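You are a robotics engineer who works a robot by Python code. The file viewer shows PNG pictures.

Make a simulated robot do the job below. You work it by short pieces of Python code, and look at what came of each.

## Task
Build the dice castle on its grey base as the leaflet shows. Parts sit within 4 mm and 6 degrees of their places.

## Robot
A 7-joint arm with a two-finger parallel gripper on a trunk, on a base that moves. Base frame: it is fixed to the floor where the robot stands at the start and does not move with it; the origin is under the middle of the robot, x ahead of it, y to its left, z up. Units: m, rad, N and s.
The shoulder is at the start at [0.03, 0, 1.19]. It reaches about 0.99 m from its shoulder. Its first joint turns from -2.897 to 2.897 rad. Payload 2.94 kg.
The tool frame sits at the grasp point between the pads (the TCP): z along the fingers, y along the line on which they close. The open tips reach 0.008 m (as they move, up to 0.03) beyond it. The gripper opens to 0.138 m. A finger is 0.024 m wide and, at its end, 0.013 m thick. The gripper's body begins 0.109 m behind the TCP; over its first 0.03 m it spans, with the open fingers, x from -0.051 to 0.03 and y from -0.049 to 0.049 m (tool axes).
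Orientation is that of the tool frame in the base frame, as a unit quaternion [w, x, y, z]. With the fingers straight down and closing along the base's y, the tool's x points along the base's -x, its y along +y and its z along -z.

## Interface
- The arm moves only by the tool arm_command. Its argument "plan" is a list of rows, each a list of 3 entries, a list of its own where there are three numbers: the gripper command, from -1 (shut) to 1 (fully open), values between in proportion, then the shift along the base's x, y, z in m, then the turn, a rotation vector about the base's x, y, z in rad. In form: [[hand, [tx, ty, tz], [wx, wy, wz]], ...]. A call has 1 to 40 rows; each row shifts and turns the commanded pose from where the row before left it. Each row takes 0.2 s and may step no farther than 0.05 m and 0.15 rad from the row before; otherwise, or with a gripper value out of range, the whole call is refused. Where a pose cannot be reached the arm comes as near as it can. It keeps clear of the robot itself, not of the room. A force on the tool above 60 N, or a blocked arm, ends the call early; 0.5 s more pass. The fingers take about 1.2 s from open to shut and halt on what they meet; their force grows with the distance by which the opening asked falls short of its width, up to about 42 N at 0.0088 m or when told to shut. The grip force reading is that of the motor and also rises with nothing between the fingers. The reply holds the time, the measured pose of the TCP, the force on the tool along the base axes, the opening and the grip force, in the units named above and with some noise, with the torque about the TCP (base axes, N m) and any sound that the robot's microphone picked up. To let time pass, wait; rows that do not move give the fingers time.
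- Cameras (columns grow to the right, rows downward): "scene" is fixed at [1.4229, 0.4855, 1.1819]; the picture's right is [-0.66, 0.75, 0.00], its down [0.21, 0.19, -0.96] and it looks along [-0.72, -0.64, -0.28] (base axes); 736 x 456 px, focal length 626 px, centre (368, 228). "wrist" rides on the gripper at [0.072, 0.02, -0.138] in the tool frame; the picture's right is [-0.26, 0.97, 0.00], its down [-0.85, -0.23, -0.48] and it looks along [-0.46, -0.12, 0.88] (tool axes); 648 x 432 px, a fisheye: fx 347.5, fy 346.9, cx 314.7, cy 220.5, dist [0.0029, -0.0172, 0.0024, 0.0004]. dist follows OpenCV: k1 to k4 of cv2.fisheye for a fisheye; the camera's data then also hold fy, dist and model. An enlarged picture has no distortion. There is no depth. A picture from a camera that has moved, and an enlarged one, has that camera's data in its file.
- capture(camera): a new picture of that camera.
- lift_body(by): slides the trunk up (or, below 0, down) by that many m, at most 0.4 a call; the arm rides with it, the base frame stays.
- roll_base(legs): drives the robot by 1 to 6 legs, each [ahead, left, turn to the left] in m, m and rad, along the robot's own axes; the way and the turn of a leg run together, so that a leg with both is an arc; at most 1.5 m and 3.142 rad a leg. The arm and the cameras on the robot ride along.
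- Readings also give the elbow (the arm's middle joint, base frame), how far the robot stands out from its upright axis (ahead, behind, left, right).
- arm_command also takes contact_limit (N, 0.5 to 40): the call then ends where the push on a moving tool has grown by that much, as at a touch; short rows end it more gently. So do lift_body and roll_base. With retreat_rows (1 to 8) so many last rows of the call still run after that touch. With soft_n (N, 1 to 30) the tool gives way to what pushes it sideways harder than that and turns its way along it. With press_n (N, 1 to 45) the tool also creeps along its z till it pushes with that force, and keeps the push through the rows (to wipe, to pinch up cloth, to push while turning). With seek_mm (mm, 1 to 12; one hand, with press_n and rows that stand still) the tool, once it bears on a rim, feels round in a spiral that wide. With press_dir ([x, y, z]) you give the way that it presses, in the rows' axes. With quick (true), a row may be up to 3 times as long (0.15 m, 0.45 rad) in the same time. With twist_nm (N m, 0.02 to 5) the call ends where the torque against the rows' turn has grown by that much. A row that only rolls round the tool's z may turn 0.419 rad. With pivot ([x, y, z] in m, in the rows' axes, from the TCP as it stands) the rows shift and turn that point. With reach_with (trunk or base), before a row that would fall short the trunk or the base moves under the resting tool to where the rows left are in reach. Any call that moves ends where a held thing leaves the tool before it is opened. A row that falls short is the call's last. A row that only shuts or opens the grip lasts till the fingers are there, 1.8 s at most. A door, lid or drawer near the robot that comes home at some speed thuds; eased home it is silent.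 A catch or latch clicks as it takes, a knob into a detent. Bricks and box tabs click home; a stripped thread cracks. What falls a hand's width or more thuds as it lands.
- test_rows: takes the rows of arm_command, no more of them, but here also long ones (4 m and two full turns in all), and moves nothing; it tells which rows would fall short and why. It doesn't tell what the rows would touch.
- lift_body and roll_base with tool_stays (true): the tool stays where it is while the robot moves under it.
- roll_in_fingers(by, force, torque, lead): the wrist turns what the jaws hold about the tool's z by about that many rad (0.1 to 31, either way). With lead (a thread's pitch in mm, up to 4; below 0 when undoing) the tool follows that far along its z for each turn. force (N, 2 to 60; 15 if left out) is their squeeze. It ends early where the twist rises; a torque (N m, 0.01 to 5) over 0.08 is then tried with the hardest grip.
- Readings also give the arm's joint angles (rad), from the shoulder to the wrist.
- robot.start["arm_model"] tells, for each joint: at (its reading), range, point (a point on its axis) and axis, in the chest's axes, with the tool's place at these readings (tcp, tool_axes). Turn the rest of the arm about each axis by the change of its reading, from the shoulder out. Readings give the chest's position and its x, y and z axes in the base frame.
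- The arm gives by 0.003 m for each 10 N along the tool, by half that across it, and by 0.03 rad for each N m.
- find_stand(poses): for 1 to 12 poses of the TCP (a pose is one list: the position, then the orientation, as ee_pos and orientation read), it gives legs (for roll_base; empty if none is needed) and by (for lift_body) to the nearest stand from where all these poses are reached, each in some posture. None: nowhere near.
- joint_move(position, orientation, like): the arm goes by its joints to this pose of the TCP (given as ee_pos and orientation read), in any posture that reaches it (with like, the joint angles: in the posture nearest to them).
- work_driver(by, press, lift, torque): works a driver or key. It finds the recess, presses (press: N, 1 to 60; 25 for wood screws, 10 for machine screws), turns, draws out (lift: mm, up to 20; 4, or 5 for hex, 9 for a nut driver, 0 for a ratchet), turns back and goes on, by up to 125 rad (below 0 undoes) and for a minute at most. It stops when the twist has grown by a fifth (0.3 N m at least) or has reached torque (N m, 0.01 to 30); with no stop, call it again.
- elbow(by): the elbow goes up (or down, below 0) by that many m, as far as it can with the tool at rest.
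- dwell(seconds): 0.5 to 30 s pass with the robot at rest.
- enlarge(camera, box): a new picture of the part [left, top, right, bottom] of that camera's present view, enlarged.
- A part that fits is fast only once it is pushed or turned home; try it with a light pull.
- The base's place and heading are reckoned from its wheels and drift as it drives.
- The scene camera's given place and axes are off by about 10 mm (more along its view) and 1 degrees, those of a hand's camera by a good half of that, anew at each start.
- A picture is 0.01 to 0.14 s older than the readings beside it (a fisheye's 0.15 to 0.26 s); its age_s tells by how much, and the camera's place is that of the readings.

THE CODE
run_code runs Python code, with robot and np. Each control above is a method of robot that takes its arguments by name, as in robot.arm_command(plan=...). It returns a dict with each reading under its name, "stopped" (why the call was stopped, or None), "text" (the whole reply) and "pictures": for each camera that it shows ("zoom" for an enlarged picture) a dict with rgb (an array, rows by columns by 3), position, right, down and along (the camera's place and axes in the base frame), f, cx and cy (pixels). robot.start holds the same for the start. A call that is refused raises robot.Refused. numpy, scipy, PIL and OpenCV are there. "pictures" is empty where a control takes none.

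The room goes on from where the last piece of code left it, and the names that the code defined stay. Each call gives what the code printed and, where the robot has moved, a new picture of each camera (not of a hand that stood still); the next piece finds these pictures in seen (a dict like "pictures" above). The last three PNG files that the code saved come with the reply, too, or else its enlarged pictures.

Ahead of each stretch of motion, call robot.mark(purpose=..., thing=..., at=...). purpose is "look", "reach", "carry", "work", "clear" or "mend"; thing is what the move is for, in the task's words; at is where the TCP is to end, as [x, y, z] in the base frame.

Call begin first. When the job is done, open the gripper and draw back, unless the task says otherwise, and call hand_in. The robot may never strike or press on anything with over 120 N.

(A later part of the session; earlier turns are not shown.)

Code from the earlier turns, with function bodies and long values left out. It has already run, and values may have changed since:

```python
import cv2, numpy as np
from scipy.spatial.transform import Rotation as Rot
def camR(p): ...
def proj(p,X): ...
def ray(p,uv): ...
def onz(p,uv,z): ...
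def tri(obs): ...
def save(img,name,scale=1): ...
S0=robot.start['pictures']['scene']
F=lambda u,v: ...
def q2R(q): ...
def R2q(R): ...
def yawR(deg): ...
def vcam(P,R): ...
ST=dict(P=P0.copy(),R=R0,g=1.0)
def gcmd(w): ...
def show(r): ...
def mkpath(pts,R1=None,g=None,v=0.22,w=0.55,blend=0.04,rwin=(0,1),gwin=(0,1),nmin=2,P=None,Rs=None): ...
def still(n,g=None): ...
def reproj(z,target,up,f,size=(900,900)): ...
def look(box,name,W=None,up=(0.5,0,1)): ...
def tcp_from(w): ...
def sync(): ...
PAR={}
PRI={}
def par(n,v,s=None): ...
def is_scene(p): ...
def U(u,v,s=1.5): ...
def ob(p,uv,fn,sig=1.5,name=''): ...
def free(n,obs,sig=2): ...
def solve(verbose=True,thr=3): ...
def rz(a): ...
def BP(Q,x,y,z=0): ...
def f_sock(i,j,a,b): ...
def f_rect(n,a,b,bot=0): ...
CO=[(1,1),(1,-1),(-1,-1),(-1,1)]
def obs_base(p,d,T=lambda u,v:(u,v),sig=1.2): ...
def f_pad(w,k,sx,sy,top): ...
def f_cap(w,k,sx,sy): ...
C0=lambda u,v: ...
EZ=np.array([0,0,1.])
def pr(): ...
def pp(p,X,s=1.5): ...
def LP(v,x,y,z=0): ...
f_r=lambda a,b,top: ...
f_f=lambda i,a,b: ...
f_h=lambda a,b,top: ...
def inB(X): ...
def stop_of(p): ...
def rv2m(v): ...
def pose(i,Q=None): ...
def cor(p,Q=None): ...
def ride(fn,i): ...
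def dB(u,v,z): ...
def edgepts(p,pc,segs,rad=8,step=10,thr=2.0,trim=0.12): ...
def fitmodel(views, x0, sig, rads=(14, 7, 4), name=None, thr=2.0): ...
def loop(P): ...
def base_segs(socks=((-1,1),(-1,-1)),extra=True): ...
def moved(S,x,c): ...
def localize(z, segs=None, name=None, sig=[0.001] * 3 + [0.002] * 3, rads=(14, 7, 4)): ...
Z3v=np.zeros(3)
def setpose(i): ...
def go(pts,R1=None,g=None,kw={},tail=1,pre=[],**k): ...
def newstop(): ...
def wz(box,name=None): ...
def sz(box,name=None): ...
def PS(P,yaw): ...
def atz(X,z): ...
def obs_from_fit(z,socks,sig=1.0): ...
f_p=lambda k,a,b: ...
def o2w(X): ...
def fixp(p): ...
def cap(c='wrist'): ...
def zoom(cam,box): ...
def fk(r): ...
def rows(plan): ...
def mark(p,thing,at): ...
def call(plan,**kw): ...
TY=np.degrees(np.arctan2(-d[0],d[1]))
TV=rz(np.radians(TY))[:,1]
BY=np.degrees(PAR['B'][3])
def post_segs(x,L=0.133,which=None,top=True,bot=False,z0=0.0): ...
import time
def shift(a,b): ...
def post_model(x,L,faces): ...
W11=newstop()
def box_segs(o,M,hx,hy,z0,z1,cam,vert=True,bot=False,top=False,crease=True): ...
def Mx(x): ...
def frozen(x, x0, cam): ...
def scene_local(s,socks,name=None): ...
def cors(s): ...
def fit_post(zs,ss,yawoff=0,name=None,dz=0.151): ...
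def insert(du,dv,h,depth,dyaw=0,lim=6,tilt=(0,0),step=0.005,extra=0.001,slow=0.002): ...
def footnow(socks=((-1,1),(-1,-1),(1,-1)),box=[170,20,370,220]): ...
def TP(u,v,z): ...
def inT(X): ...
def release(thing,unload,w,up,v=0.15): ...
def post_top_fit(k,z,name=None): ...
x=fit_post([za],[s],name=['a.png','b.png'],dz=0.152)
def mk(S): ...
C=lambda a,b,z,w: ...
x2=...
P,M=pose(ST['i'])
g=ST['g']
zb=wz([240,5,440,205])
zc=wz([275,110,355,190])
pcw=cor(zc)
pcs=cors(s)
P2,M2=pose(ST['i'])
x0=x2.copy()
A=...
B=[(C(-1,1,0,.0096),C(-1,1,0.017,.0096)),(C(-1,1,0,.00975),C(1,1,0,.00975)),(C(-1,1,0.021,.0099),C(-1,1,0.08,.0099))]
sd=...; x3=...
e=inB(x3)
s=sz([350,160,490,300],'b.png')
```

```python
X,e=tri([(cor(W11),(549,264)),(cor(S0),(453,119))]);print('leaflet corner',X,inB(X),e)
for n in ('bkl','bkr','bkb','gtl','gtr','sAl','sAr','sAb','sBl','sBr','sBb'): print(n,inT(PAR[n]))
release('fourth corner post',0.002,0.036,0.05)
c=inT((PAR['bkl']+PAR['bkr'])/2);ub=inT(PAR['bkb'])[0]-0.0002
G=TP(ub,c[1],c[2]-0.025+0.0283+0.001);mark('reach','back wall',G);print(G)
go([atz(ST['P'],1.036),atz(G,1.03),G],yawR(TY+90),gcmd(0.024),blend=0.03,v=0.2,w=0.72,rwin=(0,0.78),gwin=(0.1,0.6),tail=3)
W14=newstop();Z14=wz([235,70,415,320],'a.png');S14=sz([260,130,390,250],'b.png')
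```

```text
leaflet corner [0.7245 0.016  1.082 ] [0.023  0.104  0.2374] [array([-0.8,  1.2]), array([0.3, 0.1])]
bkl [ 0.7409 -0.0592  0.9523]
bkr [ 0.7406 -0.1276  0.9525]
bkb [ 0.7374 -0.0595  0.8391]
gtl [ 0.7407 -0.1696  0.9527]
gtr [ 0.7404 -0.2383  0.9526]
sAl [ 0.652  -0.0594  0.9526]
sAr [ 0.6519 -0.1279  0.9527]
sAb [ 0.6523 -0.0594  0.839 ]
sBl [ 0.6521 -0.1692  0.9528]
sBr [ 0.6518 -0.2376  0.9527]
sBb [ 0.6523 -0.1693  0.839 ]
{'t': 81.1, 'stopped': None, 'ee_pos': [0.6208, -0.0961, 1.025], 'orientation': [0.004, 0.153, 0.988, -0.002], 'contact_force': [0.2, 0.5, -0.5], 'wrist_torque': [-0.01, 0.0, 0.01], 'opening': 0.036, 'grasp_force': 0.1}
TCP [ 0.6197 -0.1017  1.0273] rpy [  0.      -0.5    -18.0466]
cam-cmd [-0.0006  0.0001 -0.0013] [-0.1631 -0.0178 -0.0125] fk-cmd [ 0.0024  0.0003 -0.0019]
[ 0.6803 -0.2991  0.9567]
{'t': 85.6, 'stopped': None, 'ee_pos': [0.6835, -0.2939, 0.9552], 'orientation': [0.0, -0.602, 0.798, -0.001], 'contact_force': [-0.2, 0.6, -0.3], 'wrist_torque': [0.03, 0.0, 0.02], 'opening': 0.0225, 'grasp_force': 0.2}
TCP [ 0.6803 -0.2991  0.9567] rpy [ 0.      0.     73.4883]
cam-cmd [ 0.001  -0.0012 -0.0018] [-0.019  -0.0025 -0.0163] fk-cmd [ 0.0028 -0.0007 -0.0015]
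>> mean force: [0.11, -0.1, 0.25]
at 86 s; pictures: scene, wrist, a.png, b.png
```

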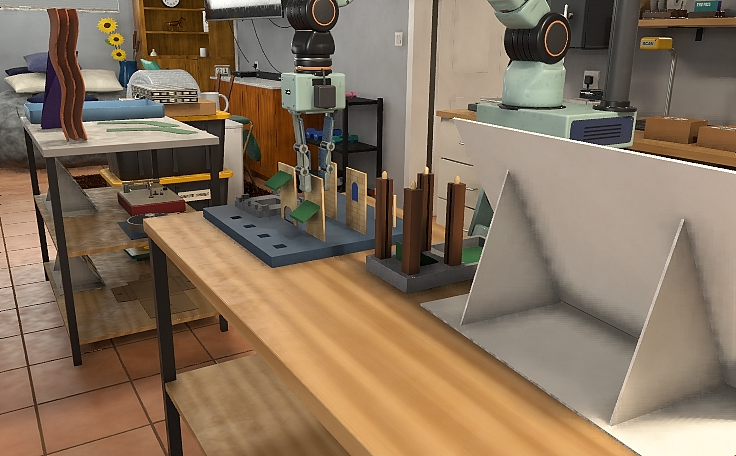

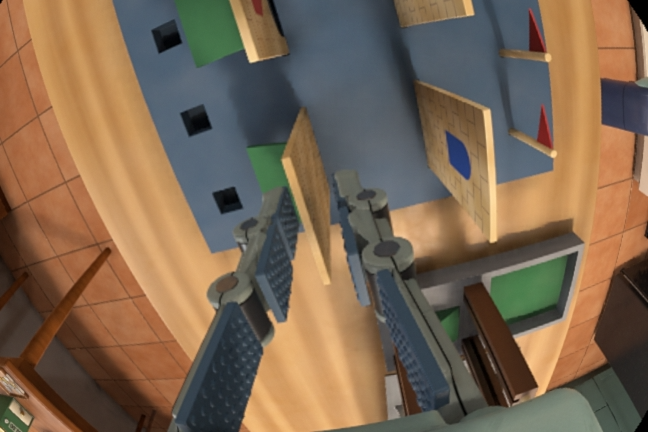

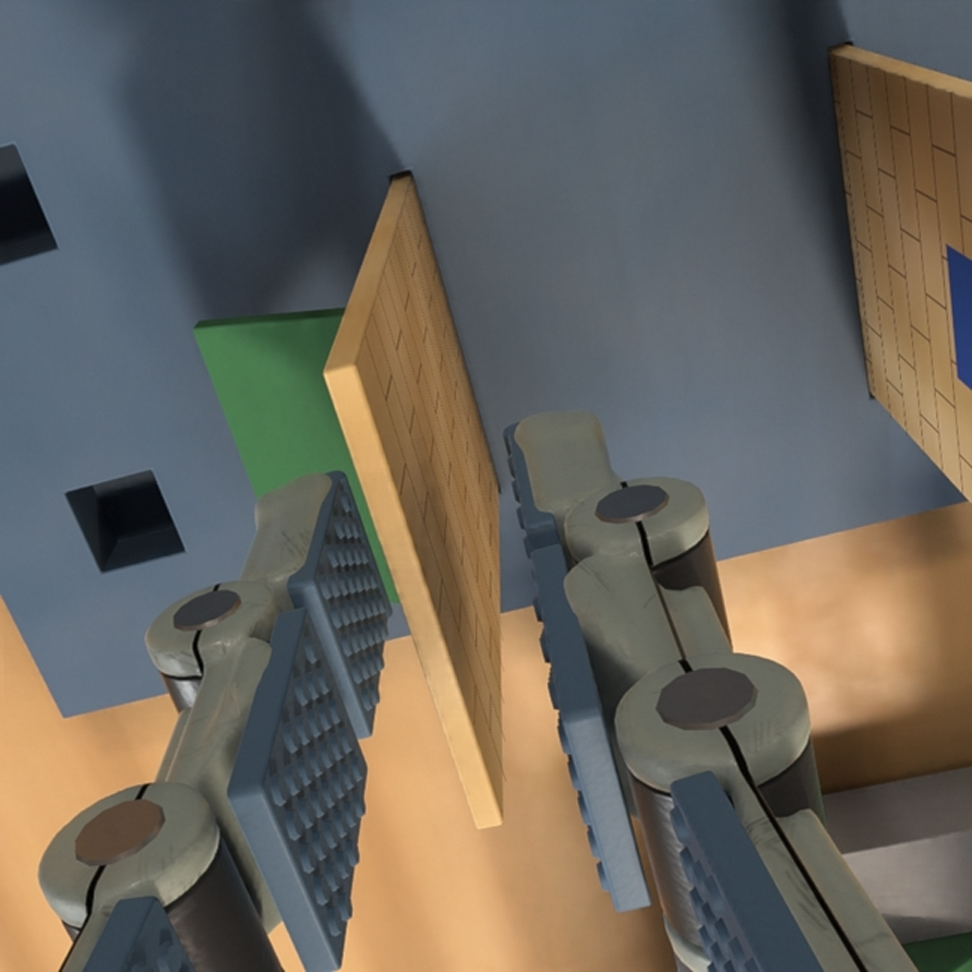

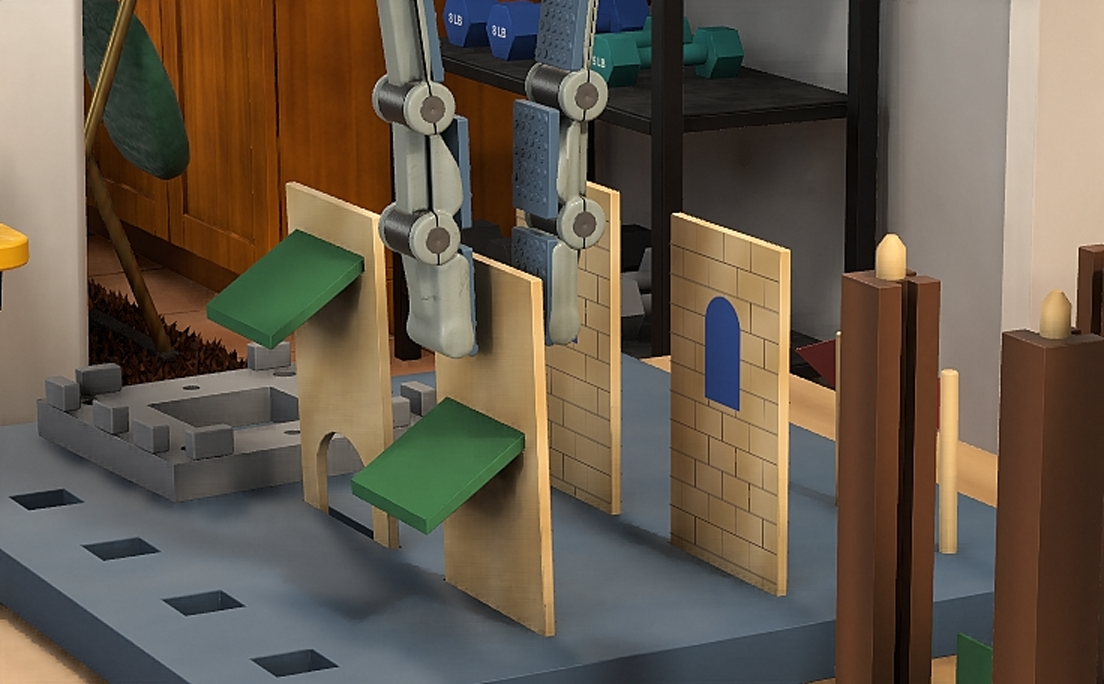

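```python
def intool(X): P,M=pose(ST['i']);return M.T@(np.array(X)[:3]-P)
pc=cor(Z14)
a=intool(onz(pc,U(400,175),0.839));b=intool(onz(pc,U(339,370),0.9526));c=intool(onz(pc,U(489,826),0.9526));print(a*1000,b*1000,c*1000)
gs=-1.0
call([[gcmd(0.014),ST['R'].apply([(b[0]+c[0])/2,a[1],0]),Z3v],[gcmd(0.009),Z3v,Z3v]]+still(3,gs))
W15=newstop();Z15=wz([235,70,415,320],'a.png')
```

```text
[ 34.8248   0.4156 116.8037] [33.4218 -3.2195  3.2038] [-35.3436  -3.4002   3.1933]
{'t': 87.3, 'stopped': None, 'ee_pos': [0.6824, -0.2933, 0.9545], 'orientation': [0.001, -0.602, 0.798, -0.001], 'contact_force': [-0.6, 0.5, 0.4], 'wrist_torque': [0.03, -0.03, -0.01], 'opening': 0.0041, 'grasp_force': 39.6}
TCP [ 0.6802 -0.2981  0.9567] rpy [ 0.      0.     73.4883]
cam-cmd [ 0.0005 -0.0014 -0.0014] [ 0.0587 -0.1006  0.1207] fk-cmd [ 0.0019 -0.0003 -0.0021]
>> mean force: [-0.12, 0.09, 0.15]
at 87 s; pictures: scene, wrist, a.png
```

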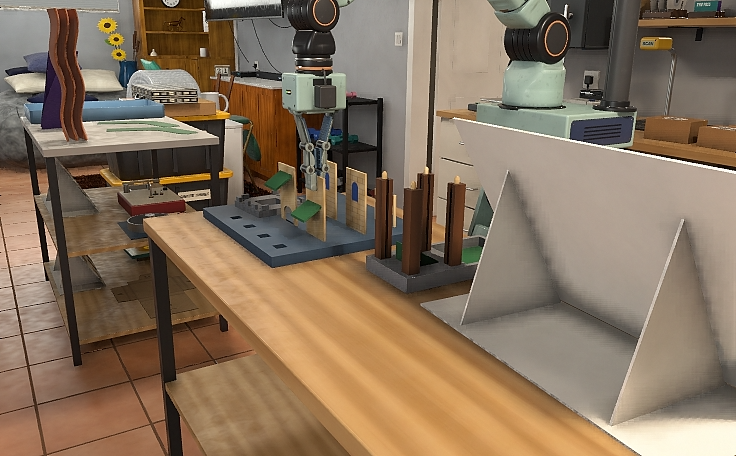

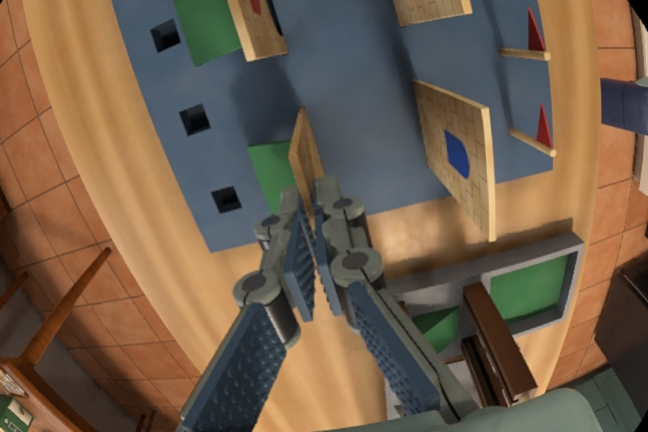

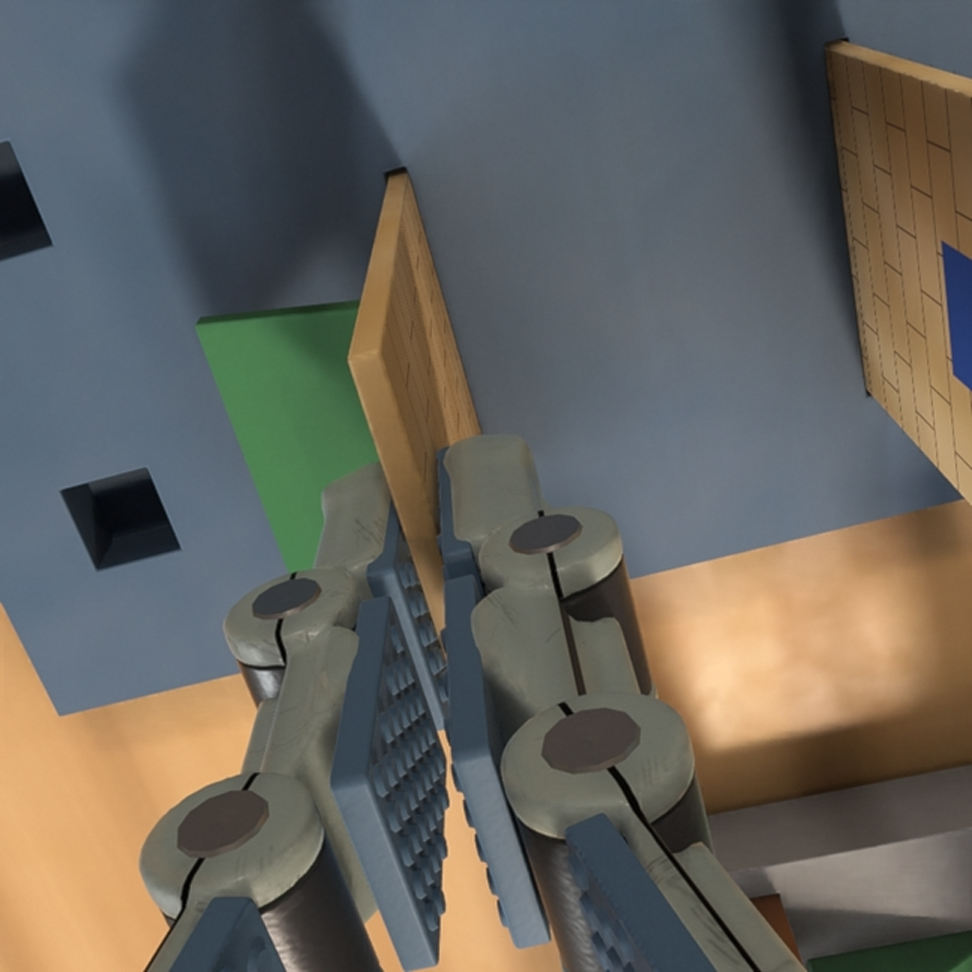

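```python
def mkpath(pts,R1=None,g=None,v=0.22,w=0.55,blend=0.04,rwin=(0,1),gwin=(0,1),nmin=2,P=None,Rs=None,rv=None):
    P=ST['P'] if P is None else P; Rs=ST['R'] if Rs is None else Rs
    pts=[np.array(P,float)]+[np.array(p,float) for p in pts]
    d=[pts[0]]
    for i in range(1,len(pts)-1):
        a,b,c=pts[i-1:i+2]; la=np.linalg.norm(b-a); lc=np.linalg.norm(c-b);bl=blend[i-1] if isinstance(blend,(list,tuple)) else blend
        ra=min(bl,la*0.49); rc=min(bl,lc*0.49)
        p0=b+(a-b)/la*ra; p2=b+(c-b)/lc*rc
        for t in np.linspace(0,1,15): d.append((1-t)**2*p0+2*t*(1-t)*b+t*t*p2)
    d.append(pts[-1]); d=np.array(d)
    s=np.r_[0,np.cumsum(np.linalg.norm(np.diff(d,axis=0),axis=1)+1e-9)]; L=s[-1]
    if rv is None: rv=((R1*Rs.inv()).as_rotvec() if R1 is not None else np.zeros(3))
    g1=ST['g'] if g is None else g
    n=nmin
    while True:
        t=np.linspace(0,1,n+1); u=0.35*t+0.65*(3*t*t-2*t**3)
        X=np.stack([np.interp(u*L,s,d[:,k]) for k in range(3)],1)
        t0,t1=np.interp(rwin,u,t);tr=np.clip((t-t0)/(t1-t0),0,1);ur=0.7*tr+0.3*(3*tr*tr-2*tr**3); ug=np.clip((u-gwin[0])/(gwin[1]-gwin[0]),0,1)
        if (np.linalg.norm(np.diff(X,axis=0),axis=1).max()<=v*0.2 and np.diff(ur).max()*np.linalg.norm(rv)<=w*0.2) or n>=37: break
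        n+=1
    return [[ST['g']+(g1-ST['g'])*ug[i+1],X[i+1]-X[i],rv*(ur[i+1]-ur[i])] for i in range(n)]
SPOST=sz([360,160,482,236])
P=ST['P'].copy();Tg=BP(PAR,0.04,0,0);mark('carry','back wall',atz(Tg,0.978))
go([atz(P,1.145),atz(Tg,1.145),atz(Tg,1.125)],rv=np.radians(BY-90-TY-90)*EZ,blend=[0.08,0.03],v=0.17,w=0.72,rwin=(0.08,0.94),tail=3)
W16=newstop();Z16=wz([250,70,380,200],'a.png');Z16b=wz([130,40,400,290],'b.png');S16=sz([360,130,482,206],'c.png')
```

```text
{'t': 94.8, 'stopped': None, 'ee_pos': [0.7089, -0.0824, 1.1244], 'orientation': [0.002, 0.806, 0.592, 0.0], 'contact_force': [0.6, 0.2, -0.2], 'wrist_torque': [0.02, 0.0, -0.01], 'opening': 0.0041, 'grasp_force': 39.3}
TCP [ 0.7084 -0.0882  1.125 ] rpy [   0.        0.     -108.0466]
cam-cmd [-0.0004  0.0014 -0.0006] [-0.1594 -0.1331  0.1417] fk-cmd [ 0.0017  0.0009 -0.0013]
>> mean force: [-0.12, -0.18, -0.33]
at 95 s; pictures: scene, wrist, a.png, b.png, c.png
```

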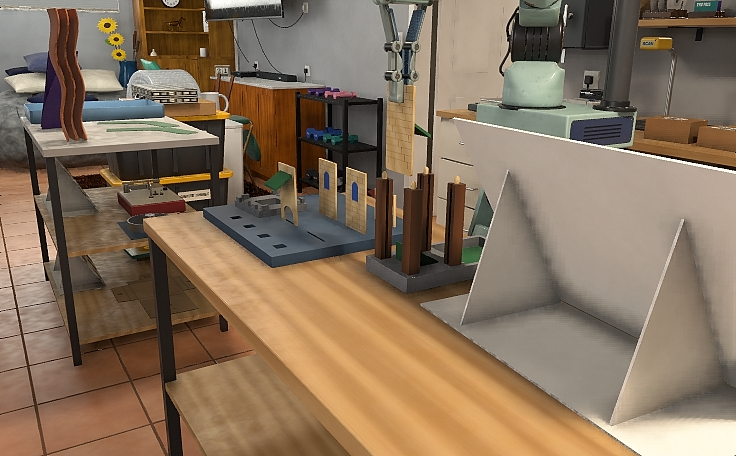

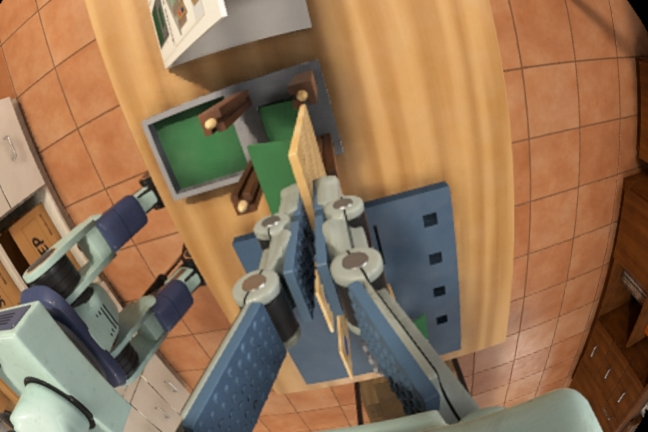

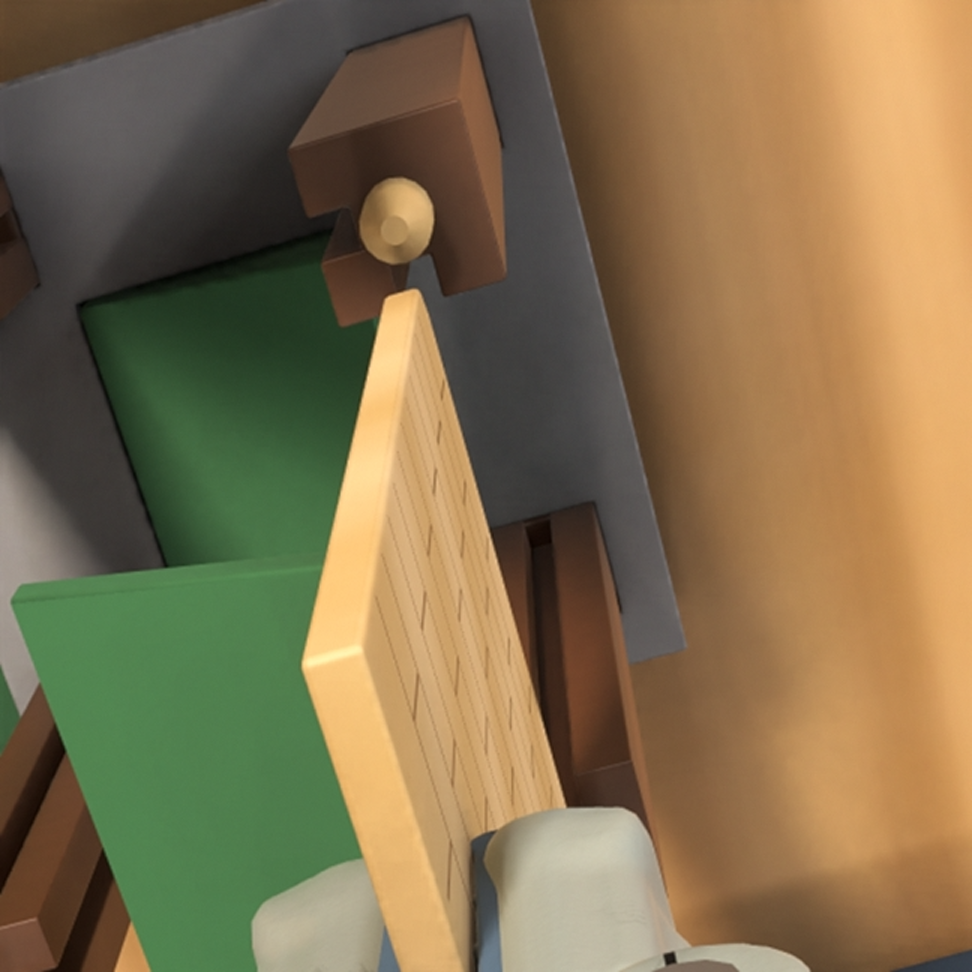

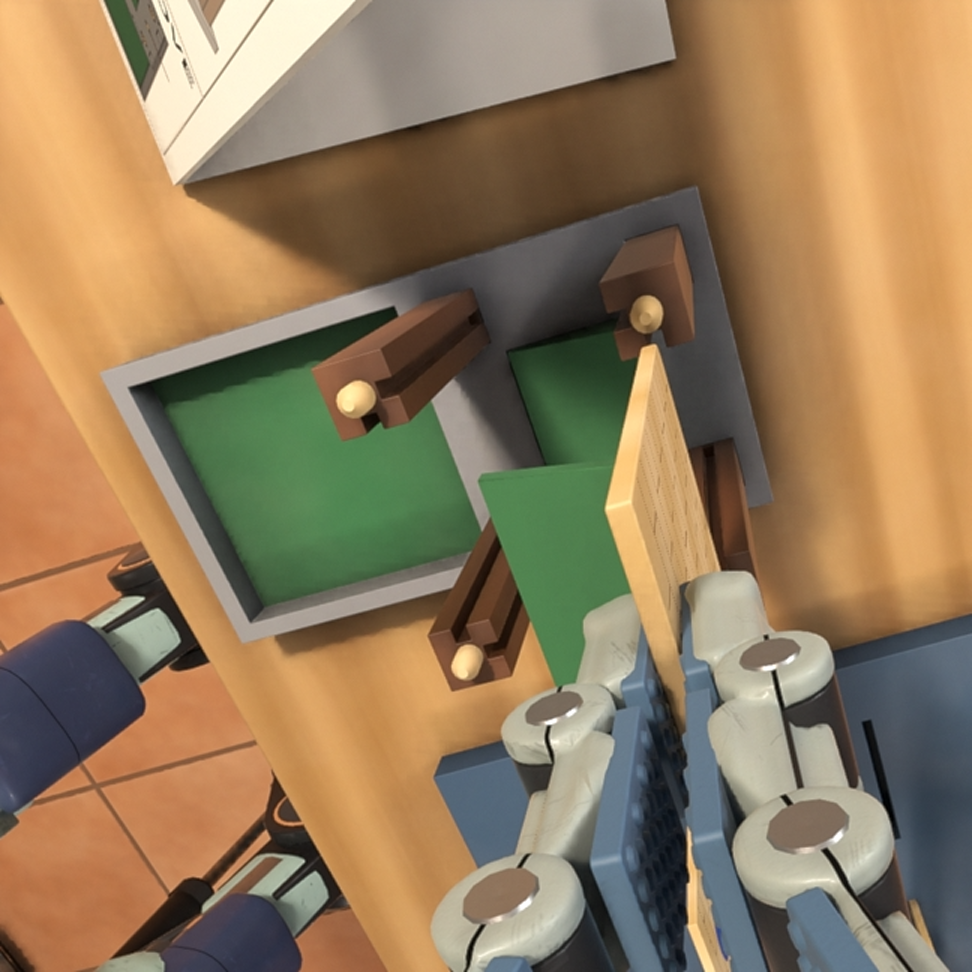

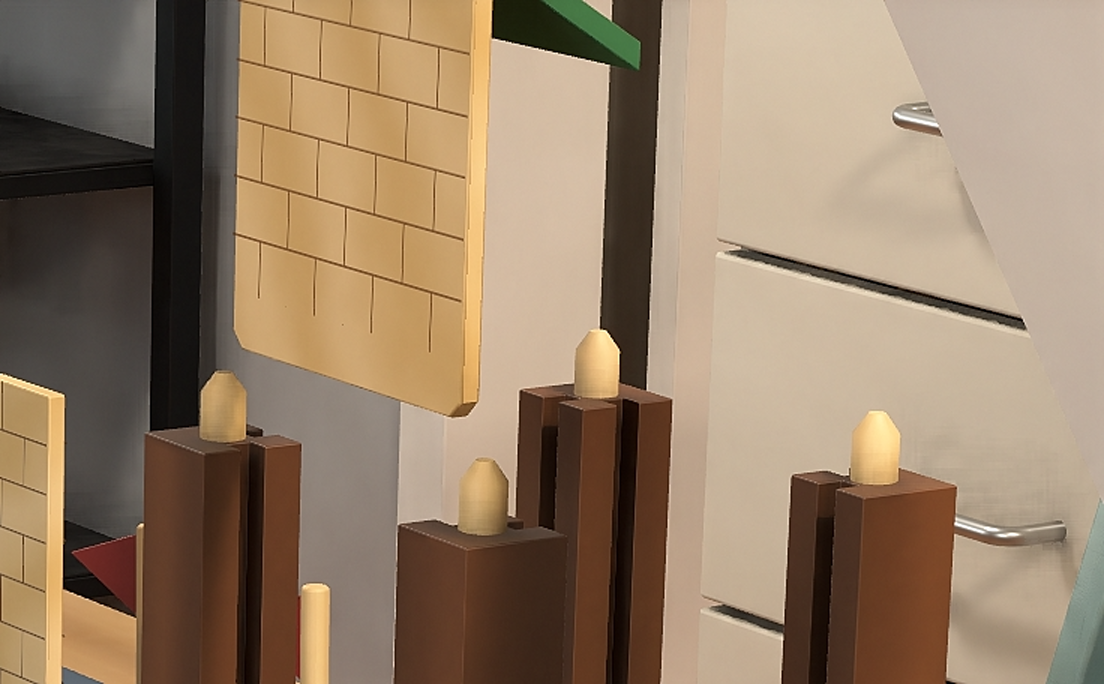

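```python
t0=time.time()
i16=ST['i'];PRI['d%d'%i16]=(PRI['d%d'%i16][0],np.array([0.001]*3+[0.002]*3))
obs_base(Z16b,{'out':[(697,186),(773,503),(244,643),(102,371)],'btr':[(394,307),None,(251,619),(128,388)]},U,1.0)
KN={(1,1):'FL',(1,-1):'FR',(-1,-1):'NR',(-1,1):'NL'}
for k,n in KN.items(): par('C'+n,[0.04*k[0],0.04*k[1],0.130,0],[0.0007,0.0007,0.001,0.01])
par('pegh',0.0112,0.0005)
def f_c(n,a,b,peg=0): return lambda Q:BP(Q,*LP(Q['C'+n],a*Q['pw'][0],b*Q['pw'][0],peg*Q['pegh'][0]))
def obs_tops(z,L,sig=1.2):
    for n,pts in L.items():
        for (a,b),uv in zip(CO+[(0,0)],pts):
            if uv: ob(z,U(*uv),f_c(n,a,b,int(a==0)),sig,'top'+n)
obs_tops(Z16,{'FL':[(459,98),(507,279),(340,327),(288,150),(394,231)]},1.5)
obs_tops(Z16b,{'NL':[(381,349),(409,421),(342,441),(311,371),(351,402)],'NR':[(488,618),(510,675),(451,691),(428,636),(463,672)]},1.0)
obs_tops(S16,{'FR':[(205,453),(145,433),None,(301,443),(225,371)],'FL':[(465,547),(398,524),None,(567,535),(485,460)],'NL':[(862,497),(791,474),None,(957,486),(877,412)],'NR':[(583,408),(520,390),None,(672,398),(598,330)]},1.0)
ob(Z16,U(630,761),f_c('FR',1,1),1.5,'topFR')
solve()
for n in ['B','CFL','CFR','CNL','CNR','pegh','d%d'%i16]: print(n,PAR[n],ST['sd'][n])
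SSH=np.zeros(2)
def fit_wall(zs,ss,name=None,x0=None,gate=False,rads=(10,6,4,3),zt=0.095,dz=0.133):
    P,M=pose(ST['i']);o=P+M@np.array([0,0,dz]);yaw=np.arctan2(M[1,0],M[0,0]);rv=Rot.from_matrix(M@(rz(yaw)@np.diag([1,-1,-1])).T).as_rotvec()
    if x0 is None: x0=np.r_[o,yaw,rv[0],rv[1]]
    hw,ht,Hh=0.0344,0.00195,0.130;V=[];M0=Mx(x0);C=lambda a,b,z:x0[:3]+M0@np.array([a,b,z])
    def mk(cam,wrist):
        c=M0.T@(cam-x0[:3]);sy=np.sign(c[1]);sx=np.sign(c[0])
        if wrist: S=[(C(hw,b*ht,0.005),C(hw,b*ht,0.127)) for b in(1,-1)]+[(C(hw-0.004,sy*ht,0),C(0.02 if gate else -0.02,sy*ht,0)),(C(hw,-sy*ht,Hh),C(0.014,-sy*ht,Hh)),(C(hw,-ht,0.003),C(hw,ht,0.003))]
        else:
            S=[(C(sx*hw,-sy*ht,0.005),C(sx*hw,-sy*ht,zt)),(C(-sx*hw,sy*ht,0.005),C(-sx*hw,sy*ht,zt))]
            S+=[(C(q*0.031,sy*ht,0),C(q*0.02,sy*ht,0)) for q in(1,-1)] if gate else [(C(0.031,sy*ht,0),C(-0.031,sy*ht,0))]
        S=np.array(S);return lambda x:(S-x0[:3])@M0@Mx(x).T+x[:3]
    for z in zs: pc=cor(z);V.append((z,pc,mk(pc['position'],1)))
    for s in ss: pc=cors(s);V.append((s,pc,mk(pc['position'],0)))
    x,sd=fitmodel(V,x0,[0.002,0.002,0.002,0.005,0.007,0.007],name=name,rads=rads)
    print('edge in B (mm)',inB(x)*1000,'sd',sd[:3]*1000,'yaw err',(np.degrees(x[3]-PAR['B'][3])+45)%90-45,np.degrees(sd[3]),'tilt(B)',np.degrees(rz(PAR['B'][3]).T@[x[4],x[5],0]),'in tool',M.T@(x[:3]-P))
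    print('ends',[inB(x[:3]+Mx(x)@[q*hw,0,0])*1000 for q in(1,-1)]);return x
x=fit_wall([Z16],[S16],['a.png','b.png']);print(time.time()-t0)
```

```text
rms 0.5066705662785932
wt [0.0014 0.001  0.0032] [0.0002 0.0002 0.0008]
wr [0.0032 0.0026 0.0088] [0.001  0.0012 0.0013]
st [ 0.0134  0.0036 -0.0012] [0.0015 0.0015 0.0015]
sr [ 0.0106  0.0052 -0.0032] [0.0009 0.0011 0.0016]
B [ 0.6706 -0.0758  0.8444 -0.315 ] [0.0004 0.0003 0.0009 0.0014]
CFL [ 0.04    0.0398  0.1302 -0.0013] [0.0002 0.0003 0.0002 0.0064]
CFR [ 0.0397 -0.0401  0.1302 -0.0013] [0.0003 0.0004 0.0002 0.0087]
CNL [-0.04    0.0401  0.1302 -0.0027] [0.0003 0.0003 0.0002 0.008 ]
CNR [-0.0399 -0.0401  0.1304  0.0013] [0.0003 0.0003 0.0002 0.0082]
pegh [0.0116] [0.0002]
d26 [ 0.0001 -0.0011 -0.0004  0.0009  0.002   0.0003] [0.0005 0.0005 0.0006 0.0016 0.0016 0.0015]
edges 152 inl 140 med 0.12
edge in B (mm) [ 39.5993   0.054  147.6857] sd [0.1006 0.1628 0.1557] yaw err 0.1250669100256232 0.10703905576187564 tilt(B) [-0.1376  0.0317  0.    ] in tool [0.0002 0.0001 0.1319]
ends [array([ 39.5242,  34.4539, 147.6032]), array([ 39.6744, -34.3458, 147.7683])]
20.466928005218506
at 95 s; pictures: a.png, b.png
```

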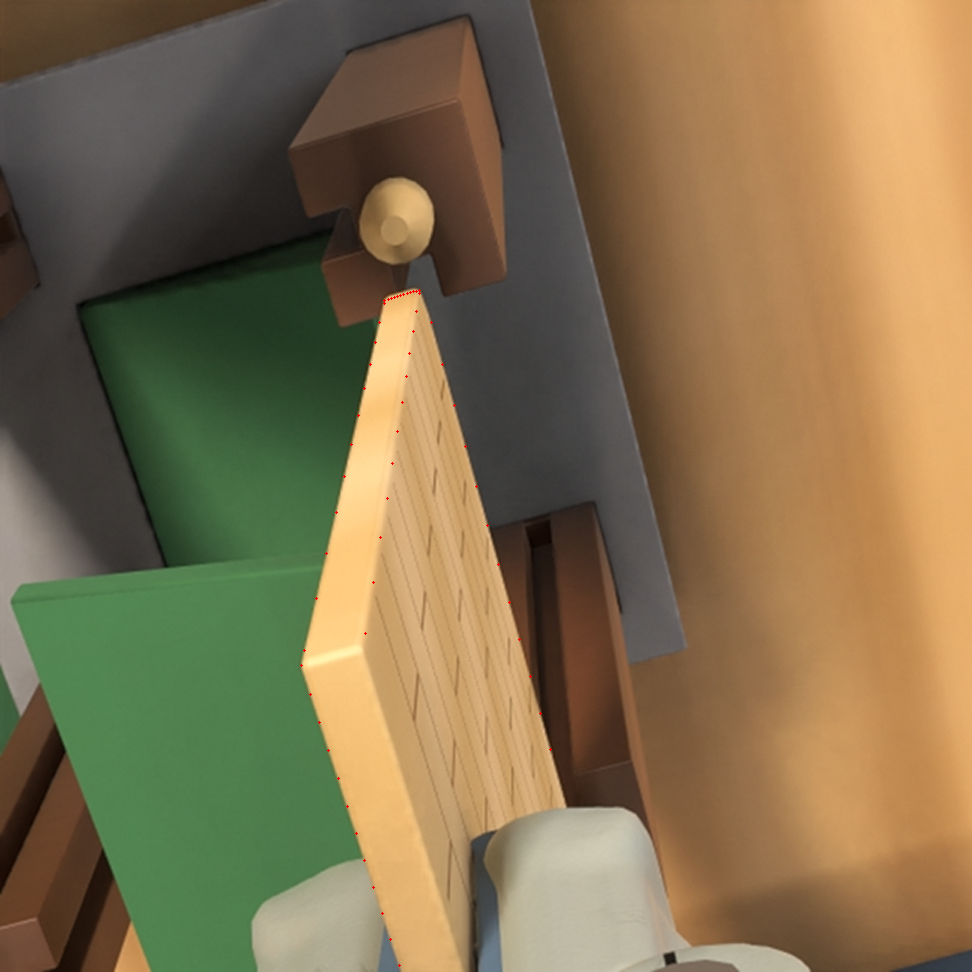

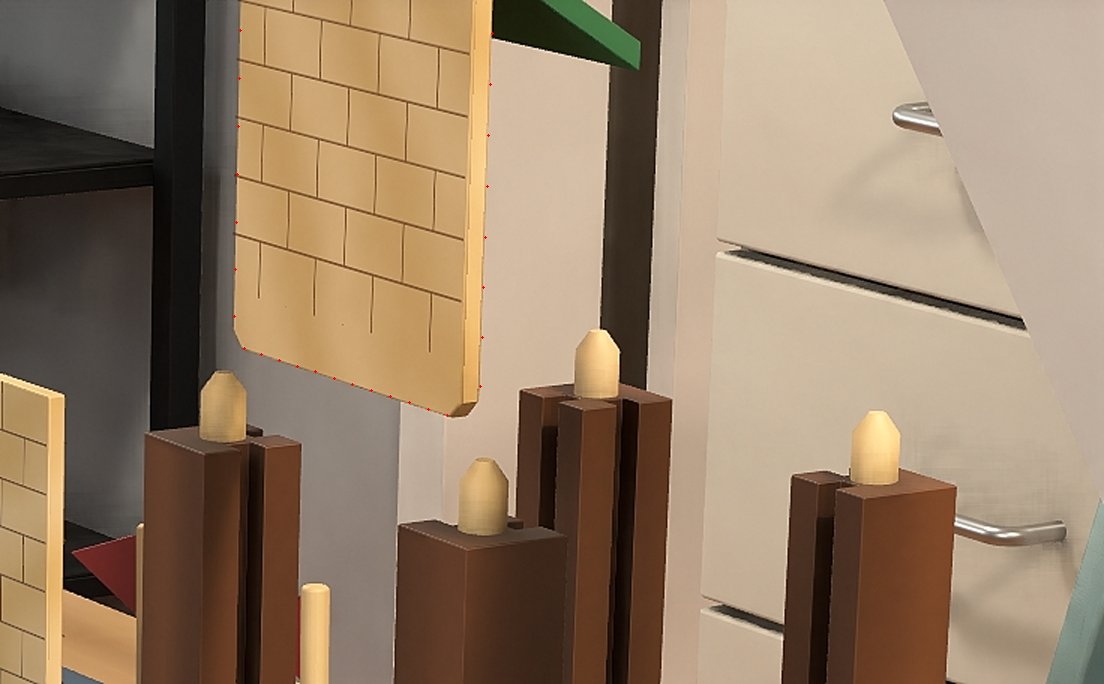

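```python
def slide(du,dv,h,dyaw=0,lim=4,extra=0.001,tilt=(0,0)):
    g=ST['g'];a=h-0.133;n=max(2,int(np.ceil(a/0.005)))
    pl=[[g,dB(du,dv,-a/n),dB(np.radians(tilt[0]),np.radians(tilt[1]),np.radians(dyaw))]]+[[g,dB(0,0,-a/n),Z3v]]*(n-1)+[[g,dB(0,0,-0.0025),Z3v]]*3
    rem=0.133-0.0075+extra-0.004;n=int(np.ceil(rem/0.005));pl+=[[g,dB(0,0,-rem/n),Z3v]]*n+[[g,dB(0,0,-0.002),Z3v]]*2+still(3)
    return call(pl,contact_limit=lim)
e=inB(x);slide(0.0399-e[0],-0.0001-e[1],e[2],dyaw=-0.15)
newstop();print(inB(pose(ST['i'])[0]));z=wz([130,10,400,280],'a.png');s=sz([350,150,490,300],'b.png')
```

```text
{'t': 102.4, 'stopped': "stopped in row 35: the force on the tool changed by as much as was asked; the commanded pose now lies on the row's line, as far along as the tool got", 'ee_pos': [0.711, -0.0839, 0.9768], 'orientation': [0.001, 0.808, 0.589, 0.001], 'contact_force': [0.6, 0.5, -1.0], 'wrist_torque': [0.02, 0.0, 0.02], 'opening': 0.0041, 'grasp_force': 39.3}
TCP [ 0.7086 -0.0884  0.9763] rpy [   0.        0.     -108.1966]
cam-cmd [-0.0001  0.0017 -0.0002] [-0.1268 -0.1119  0.0041] fk-cmd [0.0021 0.0001 0.0006]
>> mean force: [-0.11, 0.43, 3.28]
[0.0398 0.0006 0.1318]
at 102 s; pictures: scene, wrist, a.png, b.png
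```

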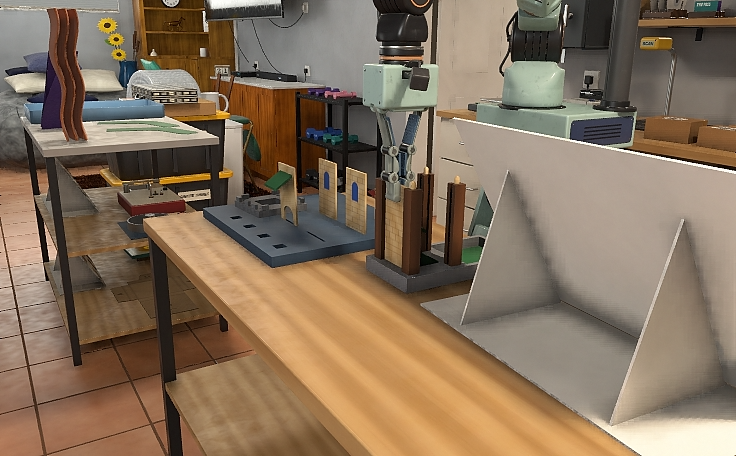

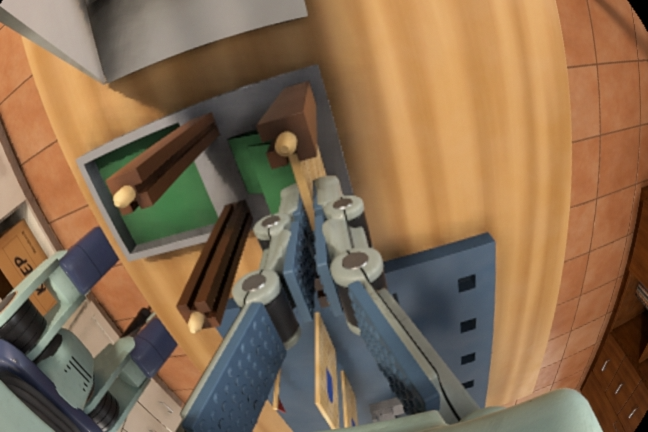

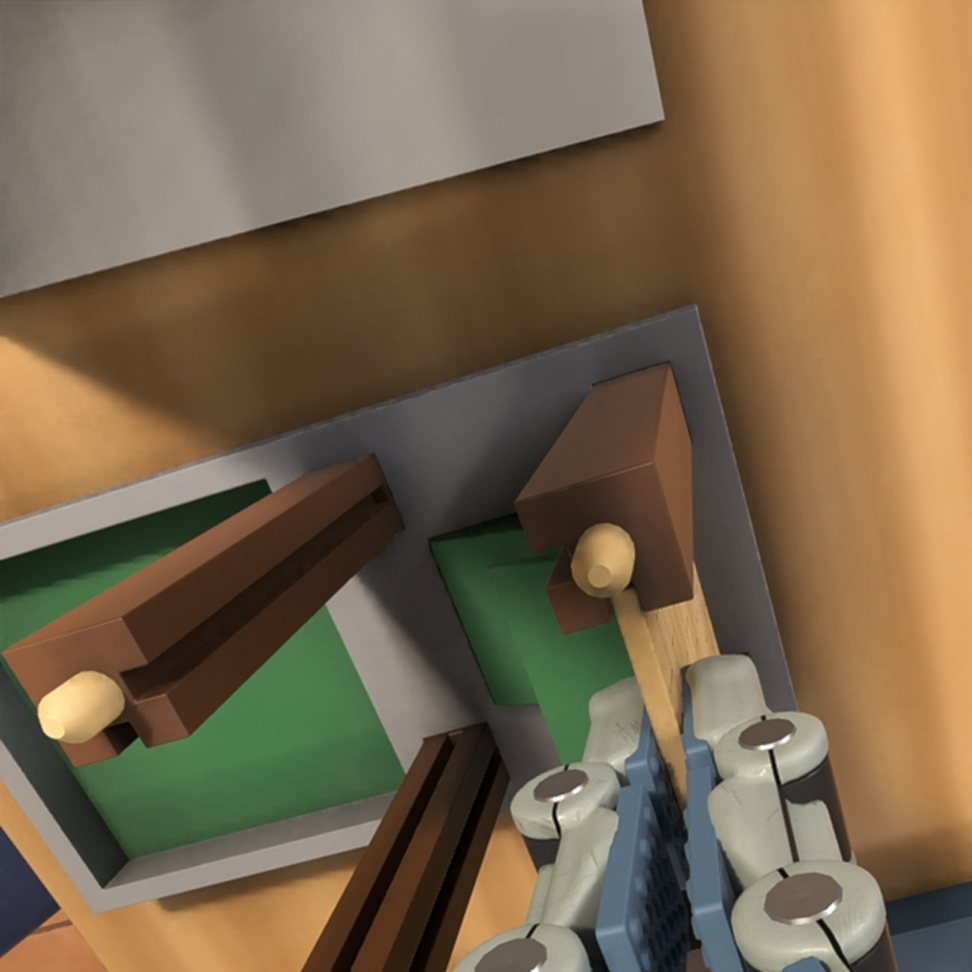

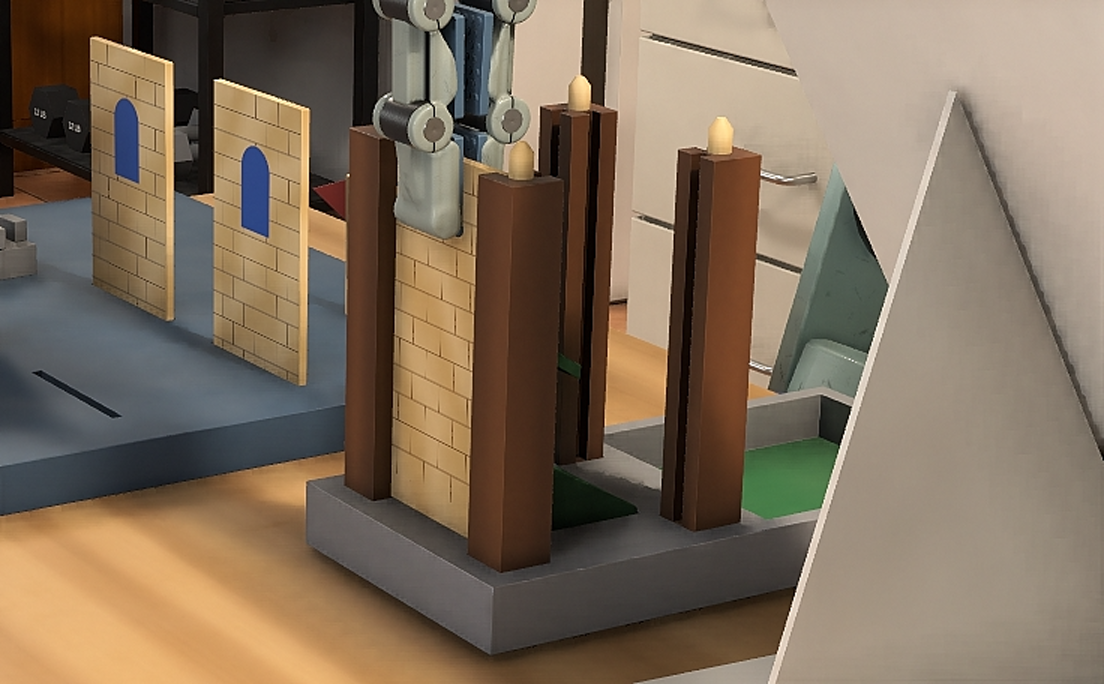

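```python
release('back wall',0.0,0.024,0.05)
c=inT((PAR['sAl']+PAR['sAr'])/2)
G=TP(c[0],c[1],0.9567);mark('reach','first window wall',G);print(G)
go([atz(ST['P'],1.036),atz(G,1.03),G],yawR(TY-90),gcmd(0.022),blend=0.03,v=0.2,w=0.72,rwin=(0,0.78),gwin=(0.1,0.6),tail=3)
newstop();z=wz([235,70,415,320])
def wall_top_fit(c,z,name=None,lean=0.0):
    pc=cor(z);tl=np.radians(lean)*TV;x0=np.r_[c,np.radians(TY),tl[0],tl[1]];cam=pc['position']
    A=np.array(box_segs(x0[:3],Mx(x0),0.00195,0.0344,-0.11,0,cam,top=True))
    x,sd=fitmodel([(z,pc,lambda x:(A-x0[:3])@Mx(x0)@Mx(x).T+x[:3])],x0,[0.002,0.002,0.0006,0.005,0.003,0.003],name=name,rads=(9,6,4))
    P,M=pose(ST['i']);o=M.T@(x[:3]-P);print('wall top in tool mm',o*1000,'yaw',np.degrees(x[3]),'foot',M.T@(x[:3]+Mx(x)@[0,0,-0.122]-P)*1000);return o,M.T@(x[:3]+Mx(x)@[0,0,-0.122]-P)
o,ft=wall_top_fit((PAR['sAl']+PAR['sAr'])/2,z,['a.png'])
```

```text
{'t': 104.0, 'stopped': None, 'ee_pos': [0.7081, -0.0834, 1.0265], 'orientation': [0.001, 0.808, 0.59, 0.001], 'contact_force': [-0.1, -0.8, -0.5], 'wrist_torque': [-0.04, 0.01, -0.02], 'opening': 0.024, 'grasp_force': 0.1}
TCP [ 0.7086 -0.0884  1.0263] rpy [   0.        0.     -108.1966]
cam-cmd [ 0.0007  0.0001 -0.0017] [-0.113  -0.1088 -0.0032] fk-cmd [ 0.0017 -0.0005 -0.0007]
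[ 0.5986 -0.2751  0.9567]
{'t': 106.6, 'stopped': None, 'ee_pos': [0.6021, -0.2721, 0.9566], 'orientation': [0.001, 0.8, 0.6, 0.001], 'contact_force': [0.3, -0.7, 0.9], 'wrist_torque': [0.0, 0.04, -0.02], 'opening': 0.0209, 'grasp_force': 0.0}
TCP [ 0.5986 -0.2751  0.9567] rpy [   0.        0.     -106.5117]
cam-cmd [ 0.0004 -0.001  -0.0007] [-0.0765 -0.1544 -0.2254] fk-cmd [ 0.0023 -0.0007 -0.0004]
>> mean force: [0.25, -0.54, -0.54]
edges 109 inl 109 med 0.21
wall top in tool mm [0.9315 0.0998 3.7179] yaw -16.52568737827653 foot [  0.9627  -0.2094 125.7175]
at 107 s; pictures: scene, wrist, a.png
```

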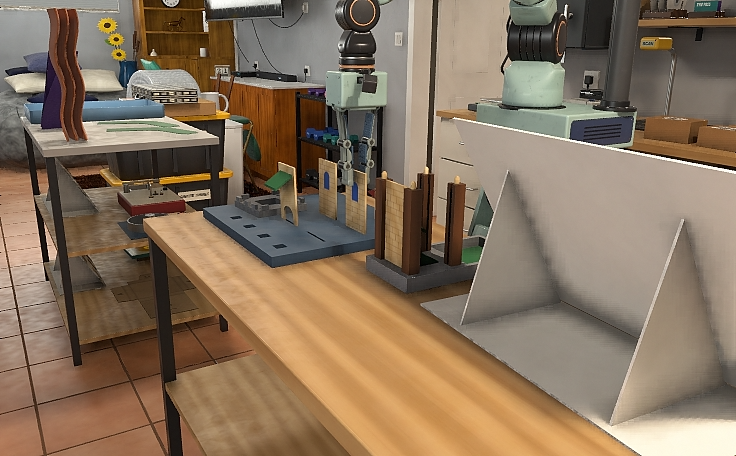

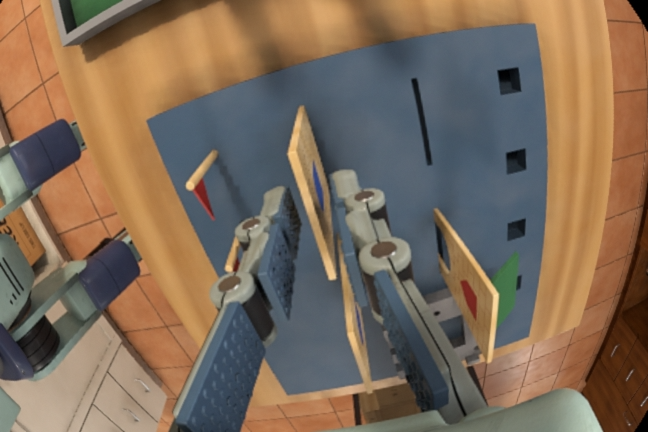

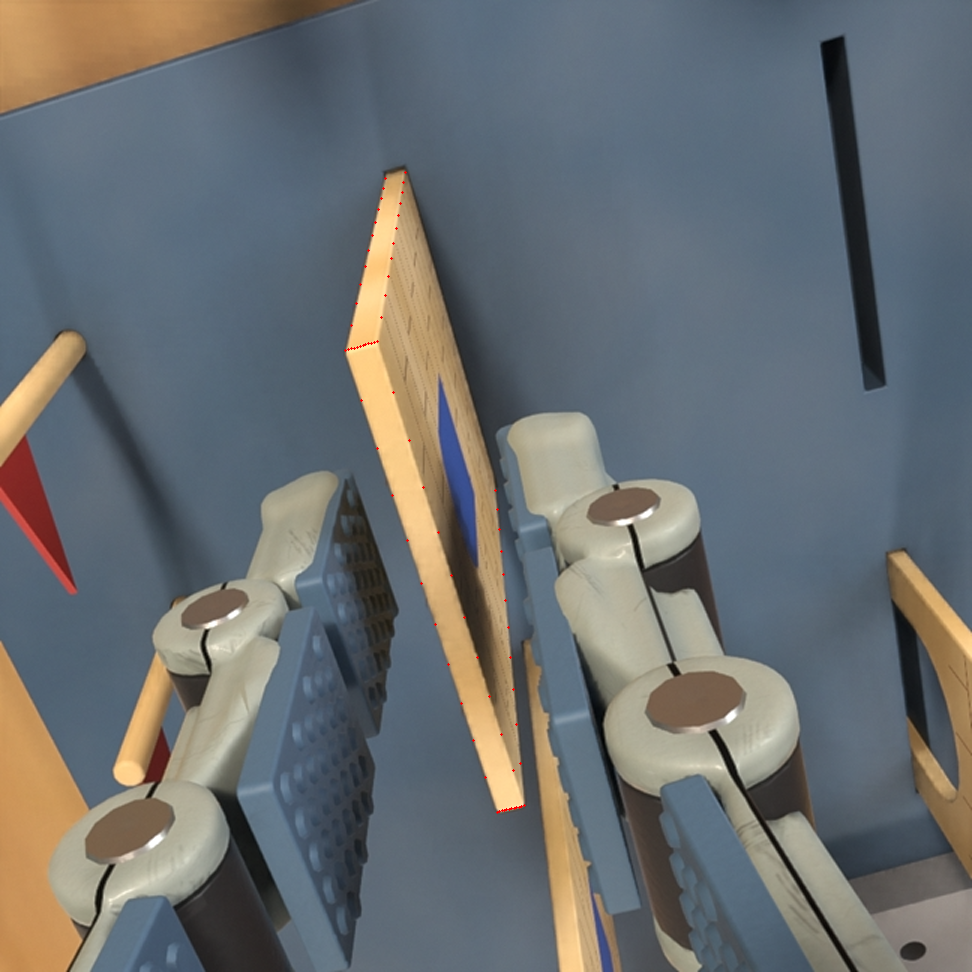

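```python
ZFL1=wz([165,135,255,280])
call([[gcmd(0.014),ST['R'].apply([ft[0],ft[1],0]),Z3v],[gcmd(0.009),Z3v,Z3v]]+still(2,gs))
assert 0.003<ST['r']['opening']<0.005
P=ST['P'].copy();Tg=BP(PAR,0,-0.04,0);mark('carry','first window wall',atz(Tg,0.978))
go([atz(P,1.145),atz(Tg,1.145),atz(Tg,1.125)],yawR(BY),blend=[0.08,0.03],v=0.17,w=0.72,rwin=(0.1,0.92),tail=3)
newstop();za=wz([250,70,380,200],'a.png');zb=wz([250,0,470,220],'b.png');s=sz([360,130,482,206],'c.png')
```

```text
{'t': 107.9, 'stopped': None, 'ee_pos': [0.602, -0.2708, 0.9562], 'orientation': [0.001, 0.799, 0.602, 0.001], 'contact_force': [-0.6, 0.2, -0.8], 'wrist_torque': [0.04, 0.04, 0.0], 'opening': 0.0044, 'grasp_force': 39.8}
TCP [ 0.5986 -0.2741  0.9567] rpy [   0.        0.     -106.5117]
cam-cmd [ 0.0017 -0.0013 -0.0005] [-0.1326 -0.0506 -0.0143] fk-cmd [ 0.0033 -0.0011 -0.0004]
>> mean force: [-0.26, 0.22, 0.09]
{'t': 112.2, 'stopped': None, 'ee_pos': [0.6606, -0.1102, 1.1244], 'orientation': [0.0, 0.154, 0.988, 0.001], 'contact_force': [0.6, -0.3, 0.2], 'wrist_torque': [0.0, 0.01, 0.01], 'opening': 0.0044, 'grasp_force': 39.6}
TCP [ 0.6582 -0.1138  1.125 ] rpy [  0.       0.     -18.0466]
cam-cmd [ 0.001  -0.0009 -0.001 ] [ 0.155  -0.1496 -0.1039] fk-cmd [ 0.0037 -0.0007 -0.    ]
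>> mean force: [0.04, 0.1, -0.27]
at 112 s; pictures: scene, wrist, a.png, b.png, c.png
```

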